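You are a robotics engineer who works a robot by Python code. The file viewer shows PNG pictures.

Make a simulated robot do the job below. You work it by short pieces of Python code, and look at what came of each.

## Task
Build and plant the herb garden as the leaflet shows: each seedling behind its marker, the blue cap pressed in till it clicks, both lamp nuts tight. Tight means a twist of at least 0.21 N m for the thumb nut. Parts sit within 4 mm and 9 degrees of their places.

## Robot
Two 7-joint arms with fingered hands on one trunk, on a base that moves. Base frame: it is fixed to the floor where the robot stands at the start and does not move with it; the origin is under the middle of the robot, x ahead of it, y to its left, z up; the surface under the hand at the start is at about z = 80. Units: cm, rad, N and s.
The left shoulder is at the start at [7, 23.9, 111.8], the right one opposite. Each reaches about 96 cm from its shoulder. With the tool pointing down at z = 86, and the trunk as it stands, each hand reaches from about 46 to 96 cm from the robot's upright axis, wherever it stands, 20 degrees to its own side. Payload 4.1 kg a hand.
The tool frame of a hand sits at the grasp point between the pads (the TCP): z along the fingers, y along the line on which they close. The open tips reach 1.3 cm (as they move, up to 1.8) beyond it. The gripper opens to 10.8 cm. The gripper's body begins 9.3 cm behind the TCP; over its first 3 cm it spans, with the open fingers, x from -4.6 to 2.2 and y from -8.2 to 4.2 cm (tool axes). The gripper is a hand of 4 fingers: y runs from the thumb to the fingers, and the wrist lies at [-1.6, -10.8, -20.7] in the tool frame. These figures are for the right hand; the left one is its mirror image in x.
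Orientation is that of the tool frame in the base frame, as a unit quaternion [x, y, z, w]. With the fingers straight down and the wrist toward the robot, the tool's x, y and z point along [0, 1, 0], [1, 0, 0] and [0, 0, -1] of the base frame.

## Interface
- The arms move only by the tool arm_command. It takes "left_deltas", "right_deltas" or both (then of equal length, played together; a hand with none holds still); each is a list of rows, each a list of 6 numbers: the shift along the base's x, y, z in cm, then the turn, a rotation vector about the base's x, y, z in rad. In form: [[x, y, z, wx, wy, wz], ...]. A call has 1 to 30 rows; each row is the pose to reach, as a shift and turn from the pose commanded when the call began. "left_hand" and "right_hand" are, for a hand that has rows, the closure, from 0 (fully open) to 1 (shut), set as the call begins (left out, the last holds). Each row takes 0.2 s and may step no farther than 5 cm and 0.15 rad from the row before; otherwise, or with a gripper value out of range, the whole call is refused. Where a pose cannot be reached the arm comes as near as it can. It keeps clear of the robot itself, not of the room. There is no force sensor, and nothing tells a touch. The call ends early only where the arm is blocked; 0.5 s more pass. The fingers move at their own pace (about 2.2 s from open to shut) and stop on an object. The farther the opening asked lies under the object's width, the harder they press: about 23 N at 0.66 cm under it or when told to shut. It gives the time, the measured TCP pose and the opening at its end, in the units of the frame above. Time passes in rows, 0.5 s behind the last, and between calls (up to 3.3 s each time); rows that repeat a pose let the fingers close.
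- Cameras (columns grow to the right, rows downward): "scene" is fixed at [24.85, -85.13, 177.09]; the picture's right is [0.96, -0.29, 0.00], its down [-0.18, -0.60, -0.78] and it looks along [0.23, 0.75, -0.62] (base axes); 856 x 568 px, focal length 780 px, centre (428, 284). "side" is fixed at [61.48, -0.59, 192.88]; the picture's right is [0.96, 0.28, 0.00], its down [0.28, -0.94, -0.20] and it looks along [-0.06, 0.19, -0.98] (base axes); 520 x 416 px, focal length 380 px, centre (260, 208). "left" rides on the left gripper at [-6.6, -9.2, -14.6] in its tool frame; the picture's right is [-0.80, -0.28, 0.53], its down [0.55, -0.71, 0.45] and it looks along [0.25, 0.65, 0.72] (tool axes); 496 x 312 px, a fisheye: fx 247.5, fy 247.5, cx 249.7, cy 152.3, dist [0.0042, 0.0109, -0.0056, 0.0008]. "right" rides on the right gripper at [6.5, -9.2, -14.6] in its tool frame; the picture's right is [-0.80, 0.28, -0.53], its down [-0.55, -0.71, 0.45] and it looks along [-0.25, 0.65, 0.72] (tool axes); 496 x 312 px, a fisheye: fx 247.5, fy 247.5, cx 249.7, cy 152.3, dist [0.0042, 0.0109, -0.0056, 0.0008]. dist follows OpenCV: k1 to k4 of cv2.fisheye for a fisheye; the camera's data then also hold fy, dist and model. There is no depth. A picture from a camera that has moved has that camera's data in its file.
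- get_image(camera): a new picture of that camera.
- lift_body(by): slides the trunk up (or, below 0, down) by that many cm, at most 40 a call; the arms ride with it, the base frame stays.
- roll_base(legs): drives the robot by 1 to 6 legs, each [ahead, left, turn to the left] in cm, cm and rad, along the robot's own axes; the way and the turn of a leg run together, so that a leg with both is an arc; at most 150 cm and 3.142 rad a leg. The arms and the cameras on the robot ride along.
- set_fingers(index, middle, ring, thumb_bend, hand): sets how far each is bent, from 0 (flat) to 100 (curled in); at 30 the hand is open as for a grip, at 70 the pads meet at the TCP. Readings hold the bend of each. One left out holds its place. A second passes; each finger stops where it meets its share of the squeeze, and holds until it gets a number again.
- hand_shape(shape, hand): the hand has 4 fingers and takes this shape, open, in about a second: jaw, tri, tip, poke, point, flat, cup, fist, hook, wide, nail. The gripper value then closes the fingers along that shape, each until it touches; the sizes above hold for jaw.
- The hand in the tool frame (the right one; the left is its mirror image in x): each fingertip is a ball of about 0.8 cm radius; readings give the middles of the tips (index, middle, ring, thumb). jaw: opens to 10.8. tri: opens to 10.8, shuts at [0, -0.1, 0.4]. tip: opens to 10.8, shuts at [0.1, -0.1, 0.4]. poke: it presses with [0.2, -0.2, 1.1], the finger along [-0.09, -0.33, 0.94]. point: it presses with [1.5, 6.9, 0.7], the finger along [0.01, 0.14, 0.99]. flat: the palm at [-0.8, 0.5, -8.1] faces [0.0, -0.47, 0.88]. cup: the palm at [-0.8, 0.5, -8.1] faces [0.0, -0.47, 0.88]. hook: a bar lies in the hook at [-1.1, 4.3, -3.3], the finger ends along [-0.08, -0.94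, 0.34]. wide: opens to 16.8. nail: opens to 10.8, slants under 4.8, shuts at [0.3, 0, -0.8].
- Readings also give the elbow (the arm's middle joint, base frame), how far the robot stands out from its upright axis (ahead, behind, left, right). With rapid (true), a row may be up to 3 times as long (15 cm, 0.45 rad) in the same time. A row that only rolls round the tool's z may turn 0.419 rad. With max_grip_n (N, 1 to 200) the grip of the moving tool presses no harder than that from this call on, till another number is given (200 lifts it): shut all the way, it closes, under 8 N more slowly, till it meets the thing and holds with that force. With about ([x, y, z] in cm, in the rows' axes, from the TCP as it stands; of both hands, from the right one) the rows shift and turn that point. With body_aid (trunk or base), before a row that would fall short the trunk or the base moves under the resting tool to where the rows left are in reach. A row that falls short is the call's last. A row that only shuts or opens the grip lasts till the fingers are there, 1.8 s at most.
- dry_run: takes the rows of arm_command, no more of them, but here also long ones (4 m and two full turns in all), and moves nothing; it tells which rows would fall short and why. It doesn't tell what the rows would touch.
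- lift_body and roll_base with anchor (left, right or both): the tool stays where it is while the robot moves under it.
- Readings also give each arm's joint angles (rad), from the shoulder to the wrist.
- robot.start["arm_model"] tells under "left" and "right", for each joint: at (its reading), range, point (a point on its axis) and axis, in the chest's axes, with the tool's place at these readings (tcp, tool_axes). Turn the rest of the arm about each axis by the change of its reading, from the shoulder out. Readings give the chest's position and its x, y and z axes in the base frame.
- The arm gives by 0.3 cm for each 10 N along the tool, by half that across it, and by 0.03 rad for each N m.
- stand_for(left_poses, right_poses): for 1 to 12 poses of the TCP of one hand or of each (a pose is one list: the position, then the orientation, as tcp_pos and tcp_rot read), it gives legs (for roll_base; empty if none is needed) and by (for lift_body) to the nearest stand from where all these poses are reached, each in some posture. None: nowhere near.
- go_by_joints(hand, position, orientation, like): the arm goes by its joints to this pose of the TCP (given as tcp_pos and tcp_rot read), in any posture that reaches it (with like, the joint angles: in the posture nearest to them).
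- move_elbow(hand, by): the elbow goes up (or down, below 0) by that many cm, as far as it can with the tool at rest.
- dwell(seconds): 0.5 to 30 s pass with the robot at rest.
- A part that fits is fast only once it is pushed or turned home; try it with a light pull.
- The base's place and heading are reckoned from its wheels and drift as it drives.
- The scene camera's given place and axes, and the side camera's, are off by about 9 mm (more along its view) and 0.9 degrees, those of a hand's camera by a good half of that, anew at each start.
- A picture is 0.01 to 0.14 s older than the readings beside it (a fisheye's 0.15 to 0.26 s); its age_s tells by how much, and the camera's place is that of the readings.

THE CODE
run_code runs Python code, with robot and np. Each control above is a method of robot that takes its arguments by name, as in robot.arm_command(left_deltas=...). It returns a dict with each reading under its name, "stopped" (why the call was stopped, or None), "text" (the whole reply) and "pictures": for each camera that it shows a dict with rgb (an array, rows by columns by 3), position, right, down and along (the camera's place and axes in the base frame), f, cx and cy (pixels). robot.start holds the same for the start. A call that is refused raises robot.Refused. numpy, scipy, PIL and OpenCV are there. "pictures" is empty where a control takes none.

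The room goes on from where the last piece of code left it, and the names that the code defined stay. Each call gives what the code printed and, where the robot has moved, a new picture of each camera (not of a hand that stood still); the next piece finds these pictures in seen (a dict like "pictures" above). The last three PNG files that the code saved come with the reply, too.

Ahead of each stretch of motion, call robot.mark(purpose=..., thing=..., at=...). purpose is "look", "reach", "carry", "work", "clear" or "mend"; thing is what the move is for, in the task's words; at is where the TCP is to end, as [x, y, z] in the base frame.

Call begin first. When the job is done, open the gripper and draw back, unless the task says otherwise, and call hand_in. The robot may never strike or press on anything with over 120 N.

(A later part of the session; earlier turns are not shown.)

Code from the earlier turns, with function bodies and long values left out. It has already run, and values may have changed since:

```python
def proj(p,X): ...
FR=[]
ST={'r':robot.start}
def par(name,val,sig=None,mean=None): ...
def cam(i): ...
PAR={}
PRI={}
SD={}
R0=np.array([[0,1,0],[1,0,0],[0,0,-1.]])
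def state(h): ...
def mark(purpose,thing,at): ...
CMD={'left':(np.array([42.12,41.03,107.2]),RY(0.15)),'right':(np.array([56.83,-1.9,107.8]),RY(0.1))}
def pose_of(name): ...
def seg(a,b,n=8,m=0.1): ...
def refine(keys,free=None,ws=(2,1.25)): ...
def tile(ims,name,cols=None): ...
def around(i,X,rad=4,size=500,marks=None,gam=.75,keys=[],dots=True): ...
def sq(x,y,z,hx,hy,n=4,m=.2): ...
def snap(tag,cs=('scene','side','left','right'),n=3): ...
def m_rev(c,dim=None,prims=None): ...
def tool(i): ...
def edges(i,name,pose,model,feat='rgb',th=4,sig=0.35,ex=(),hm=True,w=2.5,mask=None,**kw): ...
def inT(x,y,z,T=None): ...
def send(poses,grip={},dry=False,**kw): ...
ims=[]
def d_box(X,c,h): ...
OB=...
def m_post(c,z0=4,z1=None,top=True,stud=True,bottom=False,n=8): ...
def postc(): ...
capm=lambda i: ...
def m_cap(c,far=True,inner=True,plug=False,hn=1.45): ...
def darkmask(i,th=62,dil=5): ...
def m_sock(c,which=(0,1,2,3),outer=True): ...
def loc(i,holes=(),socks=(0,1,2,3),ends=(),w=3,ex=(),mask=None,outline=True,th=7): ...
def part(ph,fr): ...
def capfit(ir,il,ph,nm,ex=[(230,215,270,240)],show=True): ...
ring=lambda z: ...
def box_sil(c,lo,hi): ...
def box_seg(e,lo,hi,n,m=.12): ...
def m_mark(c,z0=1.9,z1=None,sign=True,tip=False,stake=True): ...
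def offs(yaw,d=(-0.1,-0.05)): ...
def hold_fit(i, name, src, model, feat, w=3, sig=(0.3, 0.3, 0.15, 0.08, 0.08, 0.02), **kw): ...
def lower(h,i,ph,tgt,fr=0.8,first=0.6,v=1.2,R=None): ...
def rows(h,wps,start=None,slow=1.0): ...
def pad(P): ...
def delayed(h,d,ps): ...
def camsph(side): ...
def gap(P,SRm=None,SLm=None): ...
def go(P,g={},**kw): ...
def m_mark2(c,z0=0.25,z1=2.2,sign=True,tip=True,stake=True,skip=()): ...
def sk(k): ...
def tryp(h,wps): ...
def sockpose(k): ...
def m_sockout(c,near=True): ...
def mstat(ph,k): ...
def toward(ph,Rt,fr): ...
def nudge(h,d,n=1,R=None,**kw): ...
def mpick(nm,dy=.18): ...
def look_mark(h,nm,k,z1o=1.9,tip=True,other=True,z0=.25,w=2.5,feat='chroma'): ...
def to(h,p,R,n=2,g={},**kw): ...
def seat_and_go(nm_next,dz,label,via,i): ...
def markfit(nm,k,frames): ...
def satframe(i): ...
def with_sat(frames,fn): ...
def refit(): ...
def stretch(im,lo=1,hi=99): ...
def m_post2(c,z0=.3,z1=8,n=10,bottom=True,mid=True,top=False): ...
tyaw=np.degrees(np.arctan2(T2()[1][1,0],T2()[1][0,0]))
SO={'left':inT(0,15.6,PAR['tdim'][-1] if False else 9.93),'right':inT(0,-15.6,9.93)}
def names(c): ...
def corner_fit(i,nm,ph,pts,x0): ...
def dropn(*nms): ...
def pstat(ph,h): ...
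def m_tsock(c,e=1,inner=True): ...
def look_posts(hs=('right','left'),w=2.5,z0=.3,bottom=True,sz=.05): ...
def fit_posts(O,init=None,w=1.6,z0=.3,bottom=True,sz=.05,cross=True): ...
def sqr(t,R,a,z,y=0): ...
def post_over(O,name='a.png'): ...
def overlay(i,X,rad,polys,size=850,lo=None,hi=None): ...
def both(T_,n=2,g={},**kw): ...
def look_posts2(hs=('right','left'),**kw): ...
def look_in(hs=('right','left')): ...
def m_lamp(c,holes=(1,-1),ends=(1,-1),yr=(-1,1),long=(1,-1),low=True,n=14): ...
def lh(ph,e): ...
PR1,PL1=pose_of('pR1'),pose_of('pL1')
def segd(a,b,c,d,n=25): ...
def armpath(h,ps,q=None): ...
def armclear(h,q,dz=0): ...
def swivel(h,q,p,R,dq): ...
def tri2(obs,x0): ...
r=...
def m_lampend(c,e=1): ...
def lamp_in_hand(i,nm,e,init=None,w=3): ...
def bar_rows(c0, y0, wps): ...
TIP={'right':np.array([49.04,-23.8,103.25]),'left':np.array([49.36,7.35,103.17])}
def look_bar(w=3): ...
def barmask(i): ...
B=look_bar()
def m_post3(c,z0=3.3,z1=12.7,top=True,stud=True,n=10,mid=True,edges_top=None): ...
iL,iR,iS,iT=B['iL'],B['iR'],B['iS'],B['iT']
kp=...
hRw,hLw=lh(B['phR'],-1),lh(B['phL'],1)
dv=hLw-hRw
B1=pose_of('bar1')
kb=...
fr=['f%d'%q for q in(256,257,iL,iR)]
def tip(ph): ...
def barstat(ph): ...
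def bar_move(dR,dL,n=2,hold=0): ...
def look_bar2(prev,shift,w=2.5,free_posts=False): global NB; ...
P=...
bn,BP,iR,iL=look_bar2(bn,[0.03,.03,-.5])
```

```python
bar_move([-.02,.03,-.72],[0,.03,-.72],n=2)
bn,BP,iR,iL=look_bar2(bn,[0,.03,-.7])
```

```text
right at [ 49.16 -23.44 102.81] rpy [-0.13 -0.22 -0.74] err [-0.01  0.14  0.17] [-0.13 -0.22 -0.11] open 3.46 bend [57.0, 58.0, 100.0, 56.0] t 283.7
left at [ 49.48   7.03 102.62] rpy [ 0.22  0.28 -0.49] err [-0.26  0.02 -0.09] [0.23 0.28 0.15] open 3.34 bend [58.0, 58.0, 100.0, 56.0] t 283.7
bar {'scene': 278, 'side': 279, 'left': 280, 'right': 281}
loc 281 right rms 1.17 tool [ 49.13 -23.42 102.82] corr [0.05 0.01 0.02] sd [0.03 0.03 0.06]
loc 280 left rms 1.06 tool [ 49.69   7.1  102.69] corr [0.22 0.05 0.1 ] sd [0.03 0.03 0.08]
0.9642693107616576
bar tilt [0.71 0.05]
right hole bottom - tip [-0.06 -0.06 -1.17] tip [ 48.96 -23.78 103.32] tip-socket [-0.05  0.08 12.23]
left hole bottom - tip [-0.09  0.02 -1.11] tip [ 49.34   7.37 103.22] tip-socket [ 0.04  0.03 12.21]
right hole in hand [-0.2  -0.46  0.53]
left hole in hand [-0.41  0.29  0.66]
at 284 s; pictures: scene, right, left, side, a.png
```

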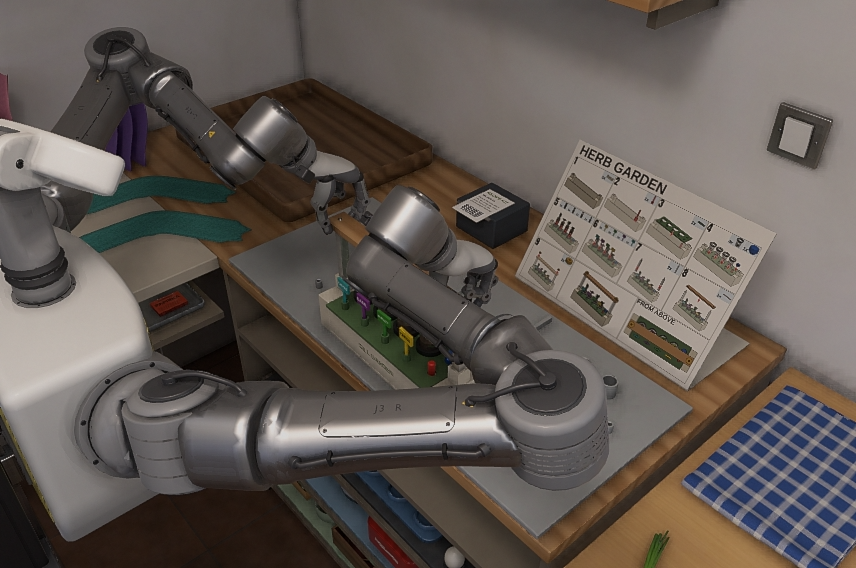

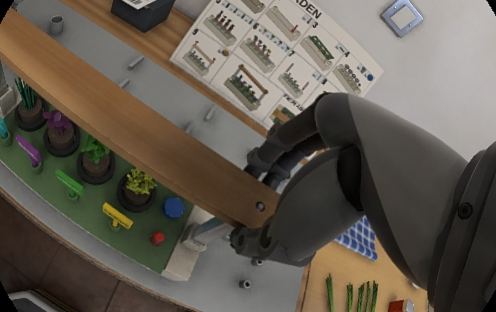

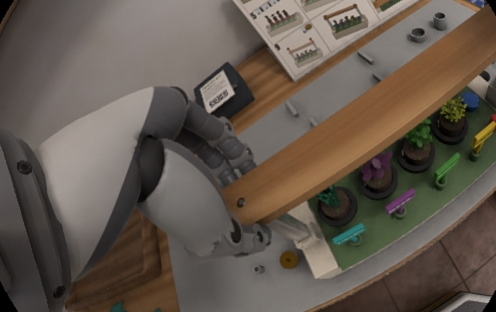

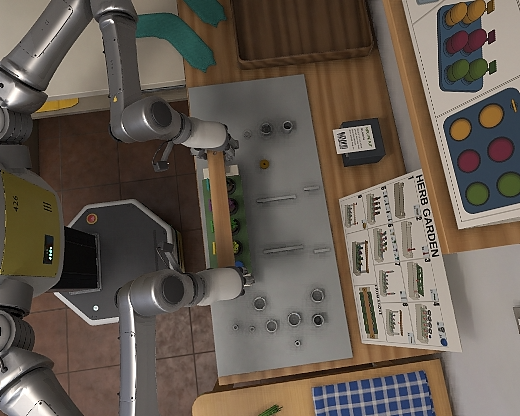

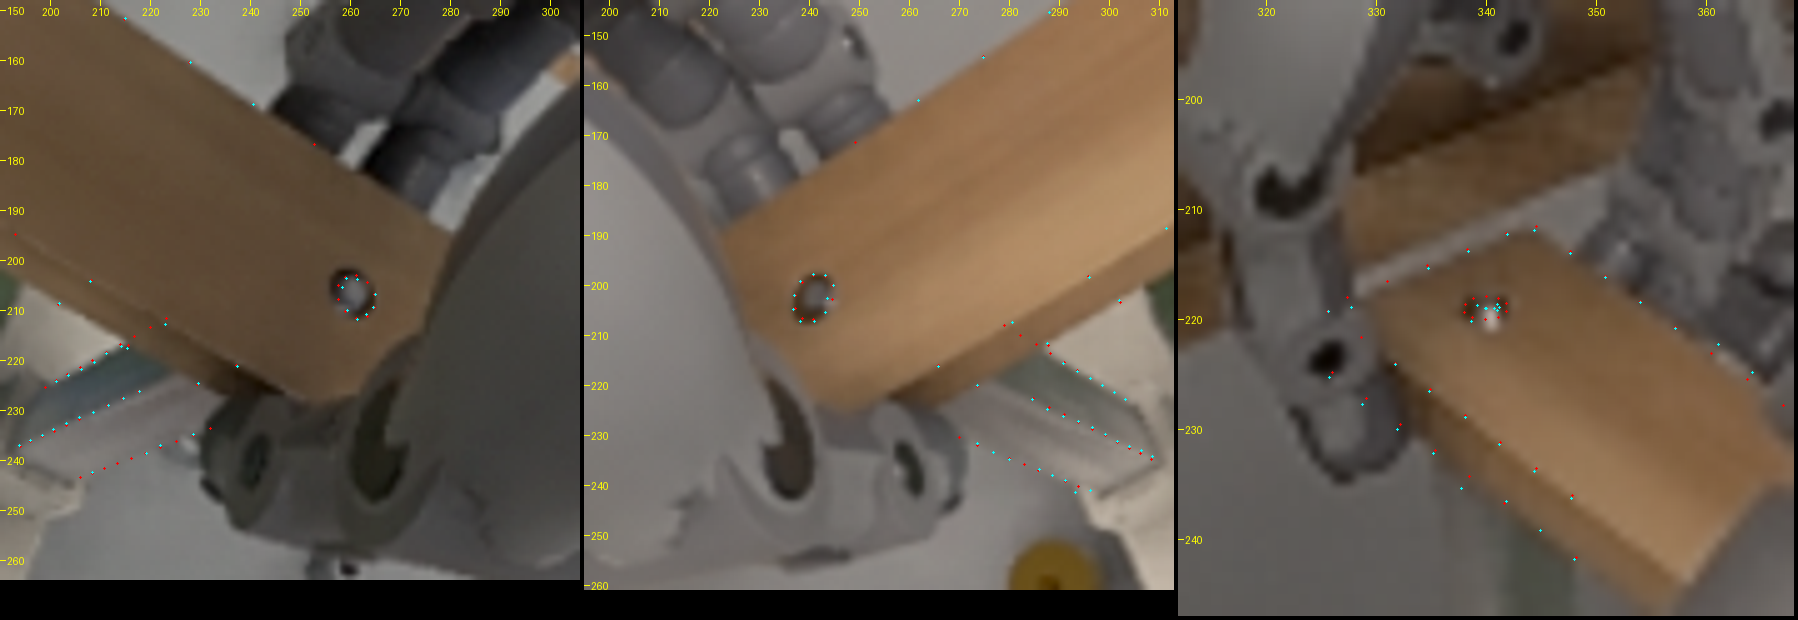

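```python
bar_move([0,0,-1.0],[0,0,-1.0],n=3)
ids=snap('bar9',['scene','side','left','right']); iL,iR,iS,iT=ids['left'],ids['right'],ids['scene'],ids['side']
kd=loc(iR,socks=(),ends=(-1,),mask=barmask(iR))+loc(iL,socks=(),ends=(1,),mask=barmask(iL))
v=PAR[bn].copy(); v[2]-=.87; par('barF',v,[.15,.15,.3,.02,.02,.02]); BF=pose_of('barF')
kb=[edges(iR,'barF',BF,m_lamp,w=3,holes=(),ends=(),yr=(-.85,.5),n=20,th=3),edges(iL,'barF',BF,m_lamp,w=3,holes=(),ends=(),yr=(-.5,.85),n=20,th=3),edges(iT,'barF',BF,m_lamp,w=1.5,holes=(),ends=(),yr=(-.7,.8),n=30,low=False,sig=.3),edges(iS,'barF',BF,m_lamp,w=1.5,holes=(),ends=(1,),yr=(.6,1),n=8,sig=.5)]
print(refine(kb,['barF'])); barstat(BF)
print(PAR['nut1'],PAR['nut2'])
n1,n2=PAR['nut1'][:3],PAR['nut2'][:3]
tile([around(iR,TIP['right']+[0,.5,-1],3.5,450),around(iL,TIP['left']+[0,-.5,-1],3.5,450),around(iS,TIP['left'],4,450),around(152,n2,2.5,450),around(152,n1,2.5,450),around(226,n1,2.5,450),around(226,n2,2.5,450),around(222,n1,2.5,450),around(215,n2,2.5,450)],'a.png',3)
```

```text
right at [ 49.01 -23.58 102.05] rpy [-0.07 -0.32 -0.74] err [-0.16 -0.    0.41] [-0.07 -0.32 -0.11] open 3.5 bend [57.0, 58.0, 100.0, 56.0] t 284.8
left at [ 49.48   6.93 101.83] rpy [ 0.13  0.22 -0.59] err [-0.26 -0.07  0.12] [0.13 0.22 0.05] open 3.33 bend [58.0, 58.0, 100.0, 56.0] t 284.8
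bar9 {'scene': 282, 'side': 283, 'left': 284, 'right': 285}
loc 285 right rms 0.69 tool [ 49.14 -23.56 102.01] corr [ 0.06 -0.02 -0.02] sd [0.04 0.04 0.09]
loc 284 left rms 0.70 tool [ 49.65   7.03 101.9 ] corr [0.14 0.09 0.06] sd [0.03 0.03 0.08]
0.7318044779457777
bar tilt [0.41 0.14]
right hole bottom - tip [-0.06 -0.2  -1.81] tip [ 48.96 -23.78 103.32] tip-socket [-0.05  0.08 12.23]
left hole bottom - tip [-0.09 -0.13 -1.8 ] tip [ 49.34   7.37 103.22] tip-socket [ 0.04  0.03 12.21]
[62.43 10.   82.37] [49.65 13.23 82.36]
at 285 s; pictures: scene, right, left, side, a.png
```

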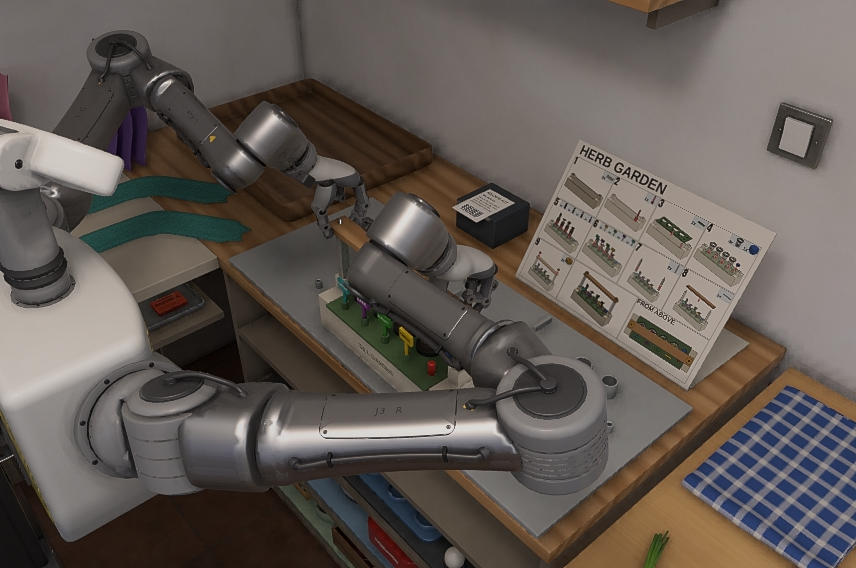

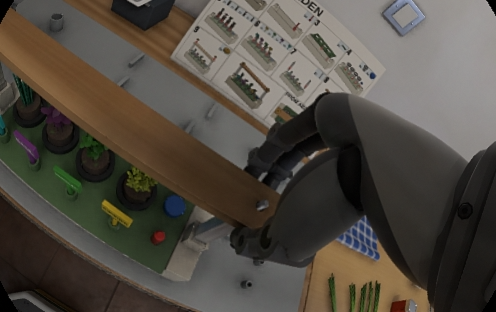

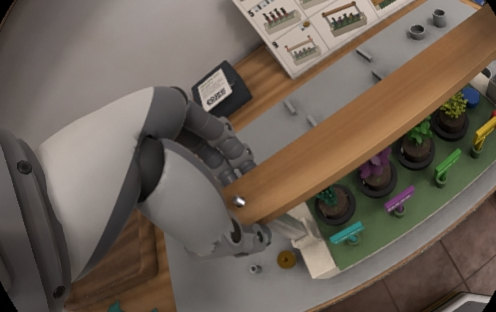

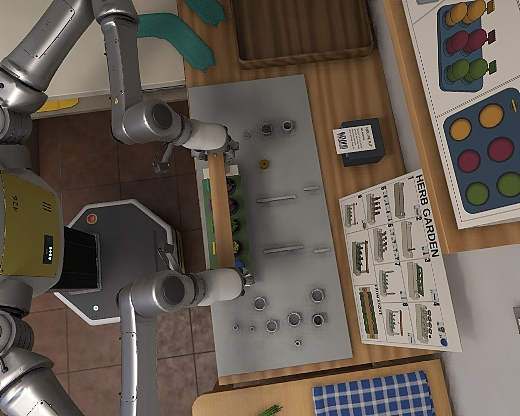

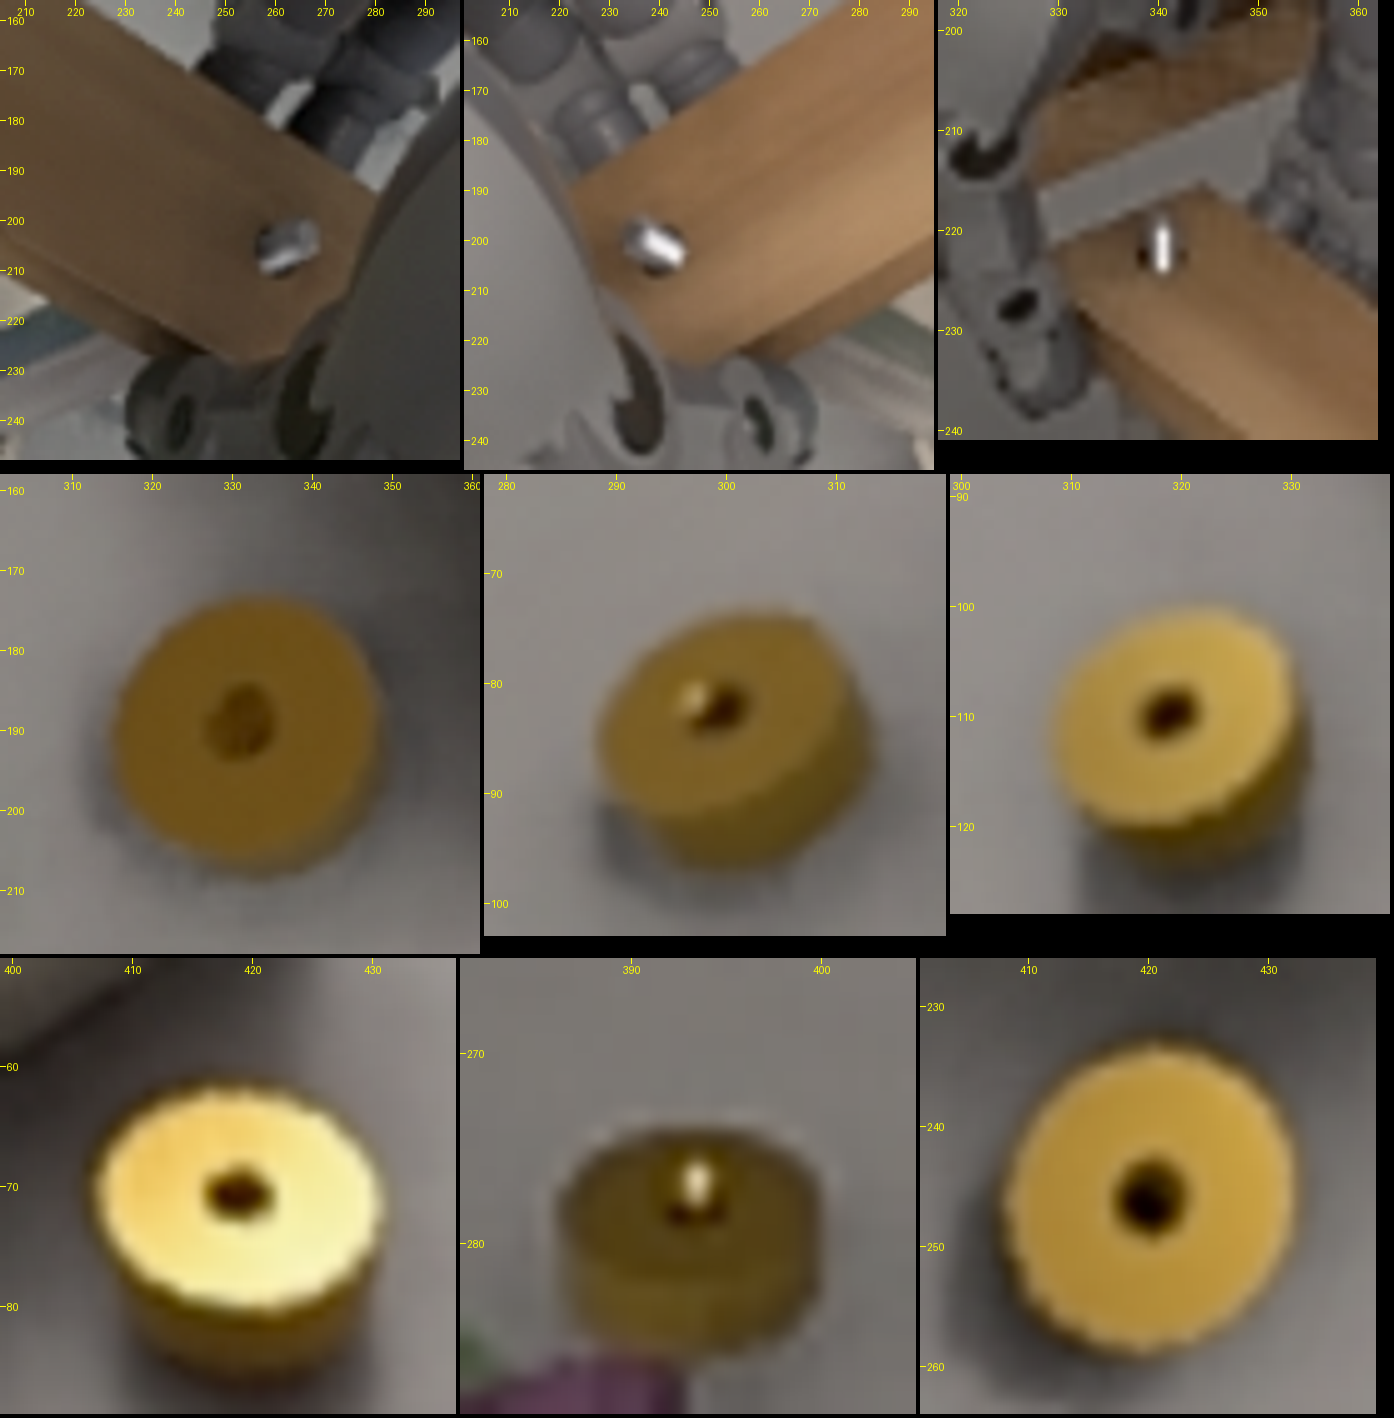

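```python
par('ndim',np.array([1.38,1.2,0.33]),[.2,.3,.1])
for nm,v in(('n1',[62.43,10.0,81.15]),('n2',[49.65,13.23,81.12])): par(nm,np.r_[v,0,0,0],[.3,.3,.05,.003,.003,.003])
N1,N2=pose_of('n1'),pose_of('n2')
def m_nut(c,hole=True,bottom=True,far=True,sides=True,near=False):
    def pr(d):
        r,H,rh=d; o=[]
        if far: o+=[('far',H,r,9,1.45)]
        if near: o+=[('near',H,r,7,1.2)]
        if bottom: o+=[('near',0,r,9,1.35)]
        if sides: o+=[('side',.2,r,H-.2,r,2)]
        if hole: o+=[('far',H,rh,4,1.2),('near',H,rh,4,1.2)]
        return o
    return m_rev(c,'ndim',pr)
kn=[edges(q,nm,pose_of(nm),m_nut,feat='chroma',w=2.5,hole=False) for q in(148,150,152,156,184,215,222,224,226,256) for nm in('n1','n2') if not(q==222 and nm=='n2')]
kn+=[edges(q,nm+'h',pose_of(nm),m_nut,w=1.5,bottom=False,far=False,sides=False,sig=.6) for q in(150,215,224,226) for nm in('n1','n2')]
print(refine(kn,['n1','n2','ndim']),PAR['n1'][:3],PAR['n2'][:3],PAR['ndim'],SD['ndim'])
tile([around(q,p_()[0]+[0,0,.6],2.2,450,keys=kn) for q,p_ in((152,N2),(152,N1),(226,N1),(226,N2),(222,N1),(215,N2))],'a.png',3)
```

```text
1.367999475842271 [62.54  9.99 81.35] [49.65 13.25 81.39] [1.35 0.96 0.32] [0.   0.02 0.01]
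at 285 s; pictures: a.png
```

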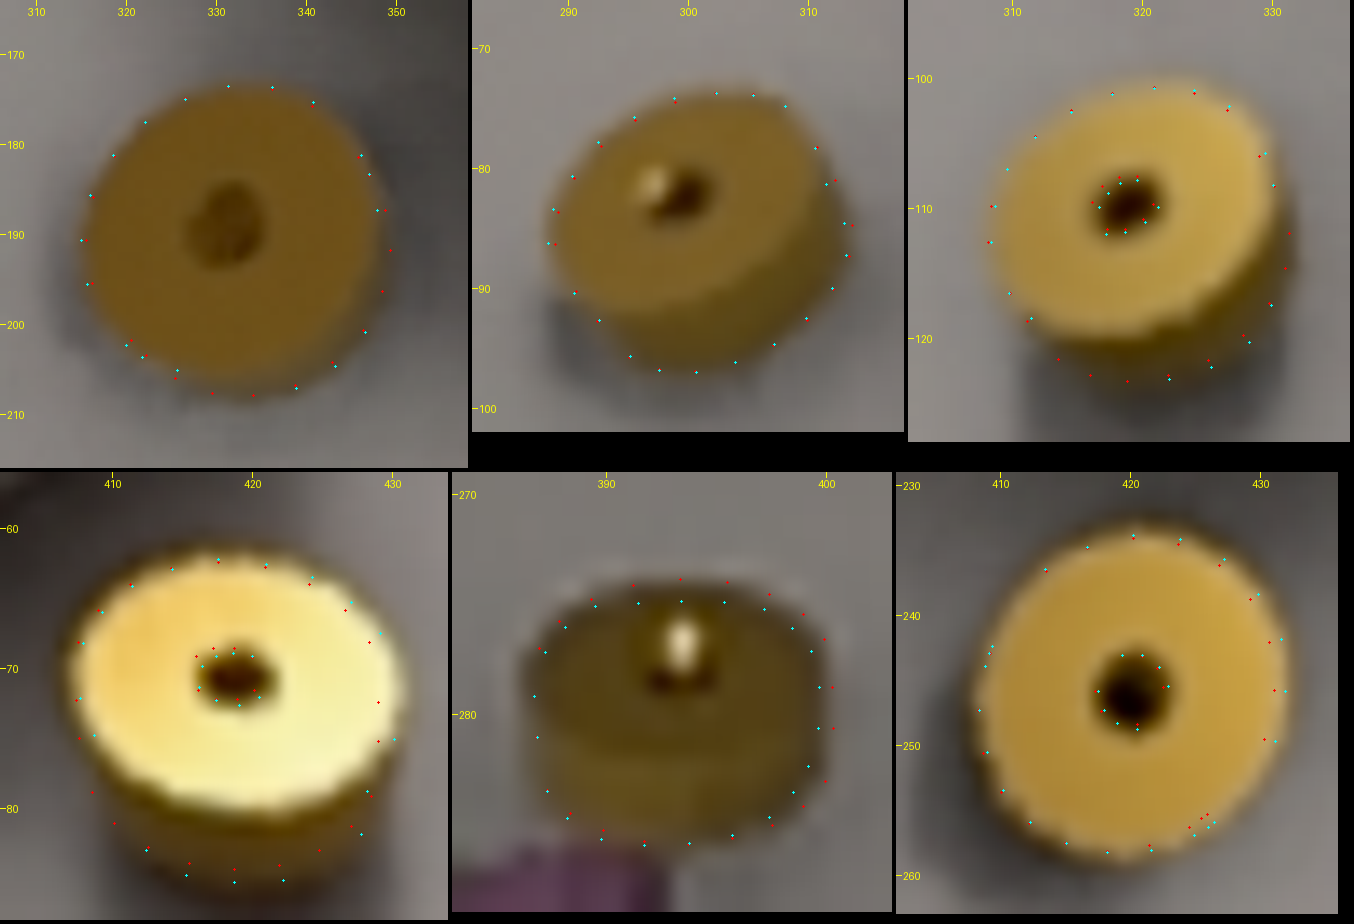

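```python
import inspect
import dis
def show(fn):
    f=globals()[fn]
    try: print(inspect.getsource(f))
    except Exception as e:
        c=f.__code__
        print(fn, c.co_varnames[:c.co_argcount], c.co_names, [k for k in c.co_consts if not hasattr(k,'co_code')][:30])
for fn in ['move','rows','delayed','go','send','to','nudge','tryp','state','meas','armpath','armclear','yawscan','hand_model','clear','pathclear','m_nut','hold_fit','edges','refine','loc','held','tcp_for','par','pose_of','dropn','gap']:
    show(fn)
```

```text
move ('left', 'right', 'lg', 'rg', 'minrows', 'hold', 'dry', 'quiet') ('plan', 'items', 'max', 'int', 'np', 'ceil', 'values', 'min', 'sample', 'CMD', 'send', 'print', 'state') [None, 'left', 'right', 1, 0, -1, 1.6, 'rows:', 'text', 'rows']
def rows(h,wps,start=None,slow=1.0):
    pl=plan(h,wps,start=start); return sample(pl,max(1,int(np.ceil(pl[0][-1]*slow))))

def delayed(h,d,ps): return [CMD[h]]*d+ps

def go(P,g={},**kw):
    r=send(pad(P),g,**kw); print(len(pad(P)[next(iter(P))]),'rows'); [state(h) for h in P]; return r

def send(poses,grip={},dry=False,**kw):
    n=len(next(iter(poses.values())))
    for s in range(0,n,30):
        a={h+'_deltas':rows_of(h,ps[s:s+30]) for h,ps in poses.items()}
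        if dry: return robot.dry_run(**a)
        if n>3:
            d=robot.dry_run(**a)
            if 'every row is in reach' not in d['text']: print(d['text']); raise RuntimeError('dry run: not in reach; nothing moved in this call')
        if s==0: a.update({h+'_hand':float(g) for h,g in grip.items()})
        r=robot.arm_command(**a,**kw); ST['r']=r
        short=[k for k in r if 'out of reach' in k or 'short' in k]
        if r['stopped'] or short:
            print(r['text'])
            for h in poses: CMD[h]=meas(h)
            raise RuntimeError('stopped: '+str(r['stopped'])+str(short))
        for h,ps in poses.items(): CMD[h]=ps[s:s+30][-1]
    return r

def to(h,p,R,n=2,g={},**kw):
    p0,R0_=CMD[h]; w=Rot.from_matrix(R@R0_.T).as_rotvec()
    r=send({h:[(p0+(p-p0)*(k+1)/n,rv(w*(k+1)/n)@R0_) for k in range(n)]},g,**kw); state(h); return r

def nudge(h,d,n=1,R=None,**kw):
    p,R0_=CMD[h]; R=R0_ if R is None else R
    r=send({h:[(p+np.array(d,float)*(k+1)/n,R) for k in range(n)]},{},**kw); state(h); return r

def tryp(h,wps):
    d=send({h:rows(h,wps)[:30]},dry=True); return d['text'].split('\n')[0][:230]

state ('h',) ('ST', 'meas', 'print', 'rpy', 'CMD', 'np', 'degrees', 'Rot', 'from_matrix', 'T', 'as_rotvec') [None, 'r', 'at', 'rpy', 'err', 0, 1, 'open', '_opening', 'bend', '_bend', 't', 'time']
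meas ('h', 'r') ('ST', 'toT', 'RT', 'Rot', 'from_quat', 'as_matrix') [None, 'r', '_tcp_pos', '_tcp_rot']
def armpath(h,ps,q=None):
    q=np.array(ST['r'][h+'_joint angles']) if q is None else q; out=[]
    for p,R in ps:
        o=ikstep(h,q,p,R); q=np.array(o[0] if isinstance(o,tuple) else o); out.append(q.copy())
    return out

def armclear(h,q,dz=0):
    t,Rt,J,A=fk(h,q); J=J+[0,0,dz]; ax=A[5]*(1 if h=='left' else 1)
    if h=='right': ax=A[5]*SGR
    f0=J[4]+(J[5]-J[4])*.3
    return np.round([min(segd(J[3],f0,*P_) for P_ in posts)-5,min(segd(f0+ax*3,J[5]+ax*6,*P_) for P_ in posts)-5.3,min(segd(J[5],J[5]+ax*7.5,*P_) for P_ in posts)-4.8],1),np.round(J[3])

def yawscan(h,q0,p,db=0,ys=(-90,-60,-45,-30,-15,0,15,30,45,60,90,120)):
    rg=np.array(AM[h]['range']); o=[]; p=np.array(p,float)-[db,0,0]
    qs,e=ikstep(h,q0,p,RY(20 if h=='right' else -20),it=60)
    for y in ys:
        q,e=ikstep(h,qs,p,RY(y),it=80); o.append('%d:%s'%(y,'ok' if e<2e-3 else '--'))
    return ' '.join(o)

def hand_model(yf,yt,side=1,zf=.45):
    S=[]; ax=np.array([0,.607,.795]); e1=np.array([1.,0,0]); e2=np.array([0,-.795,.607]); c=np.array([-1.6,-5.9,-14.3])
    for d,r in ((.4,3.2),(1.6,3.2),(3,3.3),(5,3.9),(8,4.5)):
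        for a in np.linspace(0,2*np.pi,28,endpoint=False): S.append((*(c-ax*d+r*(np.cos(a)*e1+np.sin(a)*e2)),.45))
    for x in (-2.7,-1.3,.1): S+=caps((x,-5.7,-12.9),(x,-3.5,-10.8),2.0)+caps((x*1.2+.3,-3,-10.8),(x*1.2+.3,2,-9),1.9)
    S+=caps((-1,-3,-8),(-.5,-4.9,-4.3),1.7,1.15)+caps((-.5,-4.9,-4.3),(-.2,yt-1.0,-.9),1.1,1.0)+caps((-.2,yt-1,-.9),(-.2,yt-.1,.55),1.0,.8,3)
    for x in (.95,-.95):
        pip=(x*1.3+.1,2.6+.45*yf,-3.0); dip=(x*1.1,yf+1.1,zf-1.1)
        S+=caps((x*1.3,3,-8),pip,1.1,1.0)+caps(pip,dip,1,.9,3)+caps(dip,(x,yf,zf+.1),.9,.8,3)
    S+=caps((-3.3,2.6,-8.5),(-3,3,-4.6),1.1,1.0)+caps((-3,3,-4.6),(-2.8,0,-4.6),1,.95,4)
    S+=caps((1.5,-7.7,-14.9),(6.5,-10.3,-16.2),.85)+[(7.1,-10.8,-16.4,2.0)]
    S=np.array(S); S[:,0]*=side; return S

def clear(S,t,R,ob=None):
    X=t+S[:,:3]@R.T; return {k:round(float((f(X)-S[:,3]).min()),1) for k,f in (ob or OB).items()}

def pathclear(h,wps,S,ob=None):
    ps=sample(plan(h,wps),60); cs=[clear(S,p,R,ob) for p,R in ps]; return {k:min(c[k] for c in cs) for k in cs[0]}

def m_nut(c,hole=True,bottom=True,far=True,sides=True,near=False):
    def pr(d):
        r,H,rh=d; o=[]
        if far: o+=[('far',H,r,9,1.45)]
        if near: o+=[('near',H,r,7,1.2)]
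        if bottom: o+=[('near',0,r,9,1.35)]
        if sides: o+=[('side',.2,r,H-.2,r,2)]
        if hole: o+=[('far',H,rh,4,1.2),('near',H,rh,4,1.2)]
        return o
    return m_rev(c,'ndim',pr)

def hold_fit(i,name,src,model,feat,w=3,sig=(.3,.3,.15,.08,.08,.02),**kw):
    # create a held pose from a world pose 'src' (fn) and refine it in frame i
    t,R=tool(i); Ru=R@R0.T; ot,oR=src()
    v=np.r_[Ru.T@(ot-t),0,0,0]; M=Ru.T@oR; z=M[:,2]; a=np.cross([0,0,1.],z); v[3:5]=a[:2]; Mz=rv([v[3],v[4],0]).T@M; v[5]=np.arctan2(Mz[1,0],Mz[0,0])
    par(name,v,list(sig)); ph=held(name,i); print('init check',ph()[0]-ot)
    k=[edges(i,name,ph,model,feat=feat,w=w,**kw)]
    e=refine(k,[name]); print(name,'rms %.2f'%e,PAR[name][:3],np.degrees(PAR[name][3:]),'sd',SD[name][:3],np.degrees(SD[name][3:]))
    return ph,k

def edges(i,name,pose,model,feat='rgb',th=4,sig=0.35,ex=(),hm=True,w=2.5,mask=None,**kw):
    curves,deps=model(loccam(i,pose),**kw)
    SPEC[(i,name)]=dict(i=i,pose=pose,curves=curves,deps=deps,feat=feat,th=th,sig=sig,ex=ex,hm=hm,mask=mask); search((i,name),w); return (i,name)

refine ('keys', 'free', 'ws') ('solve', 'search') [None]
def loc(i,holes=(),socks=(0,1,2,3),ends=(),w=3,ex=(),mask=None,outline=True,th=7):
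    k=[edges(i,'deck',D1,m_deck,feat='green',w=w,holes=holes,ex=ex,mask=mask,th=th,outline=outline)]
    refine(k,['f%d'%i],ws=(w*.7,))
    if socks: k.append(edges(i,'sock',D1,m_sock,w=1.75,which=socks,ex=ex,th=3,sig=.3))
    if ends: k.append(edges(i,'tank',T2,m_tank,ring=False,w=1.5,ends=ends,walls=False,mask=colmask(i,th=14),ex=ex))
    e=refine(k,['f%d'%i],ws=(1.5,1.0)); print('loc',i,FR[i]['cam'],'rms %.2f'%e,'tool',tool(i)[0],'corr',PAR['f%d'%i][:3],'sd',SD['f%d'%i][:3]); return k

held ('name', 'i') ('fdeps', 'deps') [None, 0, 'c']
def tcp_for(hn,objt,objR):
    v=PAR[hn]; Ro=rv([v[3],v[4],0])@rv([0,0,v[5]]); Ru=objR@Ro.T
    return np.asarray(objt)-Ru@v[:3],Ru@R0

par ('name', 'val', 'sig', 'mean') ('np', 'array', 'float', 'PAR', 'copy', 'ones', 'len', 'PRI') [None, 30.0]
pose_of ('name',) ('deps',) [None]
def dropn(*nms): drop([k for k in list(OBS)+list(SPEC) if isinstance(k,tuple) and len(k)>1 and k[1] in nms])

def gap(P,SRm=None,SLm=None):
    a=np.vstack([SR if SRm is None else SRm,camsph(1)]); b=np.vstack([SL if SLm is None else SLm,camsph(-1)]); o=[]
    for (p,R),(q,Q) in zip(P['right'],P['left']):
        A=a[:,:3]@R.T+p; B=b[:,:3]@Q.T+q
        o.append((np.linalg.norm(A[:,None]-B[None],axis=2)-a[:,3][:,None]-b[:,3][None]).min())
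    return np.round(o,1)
at 285 s; pictures: none, as the robot has not moved
```

```python
ids=snap('pre_release'); print(ids)
from PIL import Image
for i in ids: print(i,FR[i]['cam'], list(FR[i].keys()))
print(N1(),N2(),PAR['ndim'],SD.get('n1'),SD.get('n2'))
print(OB.keys())
r=ST['r']; print({k:v for k,v in r.items() if k not in('pictures','text')})
ims=[FR[i]['rgb'] for i in ids]
Image.fromarray(np.uint8(ims[0])).resize((1712,1136),Image.LANCZOS).save('a.png')
Image.fromarray(np.uint8(ims[1])).resize((1300,1040),Image.LANCZOS).save('b.png')
```

```text
pre_release {'scene': 286, 'side': 287, 'left': 288, 'right': 289}
{'scene': 286, 'side': 287, 'left': 288, 'right': 289}
Traceback (most recent call last):
  File "code176", line 3, in <module>
    for i in ids: print(i,FR[i]['cam'], list(FR[i].keys()))
                          ~~^^^
TypeError: list indices must be integers or slices, not str
at 285 s; pictures: none, as the robot has not moved
```

```python
from PIL import Image
for c,i in ids.items(): print(i,FR[i]['cam'], list(FR[i].keys()))
print(N1(),N2(),PAR['ndim'],SD.get('n1'),SD.get('n2'))
print(OB.keys())
r=ST['r']; print({k:v for k,v in r.items() if k not in('pictures','text')})
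k_=[k for k in FR[286] if isinstance(FR[286][k],np.ndarray) and FR[286][k].ndim==3][0]
ims=[FR[i][k_] for i in ids.values()]
Image.fromarray(np.uint8(ims[0])).resize((1712,1136),Image.LANCZOS).save('a.png')
Image.fromarray(np.uint8(ims[1])).resize((1300,1040),Image.LANCZOS).save('b.png')
Image.fromarray(np.uint8(np.hstack(ims[2:]))).resize((1786,562),Image.LANCZOS).save('c.png')
```

```text
286 scene ['position', 'right', 'down', 'along', 'f', 'cx', 'cy', 'age_s', 'rgb', 'cam', 'tag', 'id']
287 side ['position', 'right', 'down', 'along', 'f', 'cx', 'cy', 'age_s', 'rgb', 'cam', 'tag', 'id']
288 left ['position', 'right', 'down', 'along', 'f', 'cx', 'cy', 'fy', 'dist', 'model', 'age_s', 'rgb', 'cam', 'tag', 'id', 'tcp', 'rot', 'tips']
289 right ['position', 'right', 'down', 'along', 'f', 'cx', 'cy', 'fy', 'dist', 'model', 'age_s', 'rgb', 'cam', 'tag', 'id', 'tcp', 'rot', 'tips']
(array([62.54,  9.99, 81.35]), array([[ 1., -0., -0.],
       [ 0.,  1.,  0.],
       [ 0., -0.,  1.]])) (array([49.65, 13.25, 81.39]), array([[ 1., -0., -0.],
       [ 0.,  1., -0.],
       [ 0.,  0.,  1.]])) [1.35 0.96 0.32] [0.01 0.01 0.01 0.   0.   0.  ] [0.01 0.   0.02 0.   0.   0.  ]
dict_keys(['postR', 'chives', 'thyme', 'leaflet', 'basil', 'postL', 'tank', 'markers'])
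{'stopped': None, 'time': 284.8, 'left_tcp_pos': [42.38, 26.46, 101.83], 'left_tcp_rot': [0.549, 0.836, -0.001, -0.002], 'left_opening': 3.33, 'left_shape': 'tri', 'left_bend': [58.0, 58.0, 100.0, 56.0], 'left_fingertips': [[-1.0, 2.31, 0.5], [1.05, 2.35, 0.32], [2.7, -0.39, -7.11], [0.17, -2.69, 0.3]], 'left_joint angles': [1.604, 1.159, -1.391, 2.431, 1.084, -1.429, 1.682], 'left_elbow': [11.03, 50.99, 124.31], 'right_tcp_pos': [54.36, -1.61, 102.05], 'right_tcp_rot': [0.55, 0.835, 0.002, 0.002], 'right_opening': 3.5, 'right_shape': 'tri', 'right_bend': [57.0, 58.0, 100.0, 56.0], 'right_fingertips': [[0.89, 2.38, 0.52], [-0.95, 2.41, 0.44], [-2.69, -0.44, -7.1], [-0.16, -2.76, 0.29]], 'right_joint angles': [1.454, 1.225, -1.229, 2.464, 1.073, -1.494, 1.616], 'right_elbow': [49.69, -41.22, 121.14], "left joints allow a turn about the tool's z of": [4.363, -1.396], "right joints allow a turn about the tool's z of": [1.396, -4.363], 'trunk travel left (down, up)': [-63.5, 30.5], 'robot x, y, heading': [-3.0, -8.53, 0.421], 'stands out': [61.9, 28.9, 56.0, 58.6], 'chest position': [-2.38, -8.32, 112.81], 'chest axes': [[0.9131, 0.4078, -0.0033], [-0.4078, 0.9131, 0.0001], [0.0031, 0.0012, 1.0]]}
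at 285 s; pictures: a.png, b.png, c.png
```

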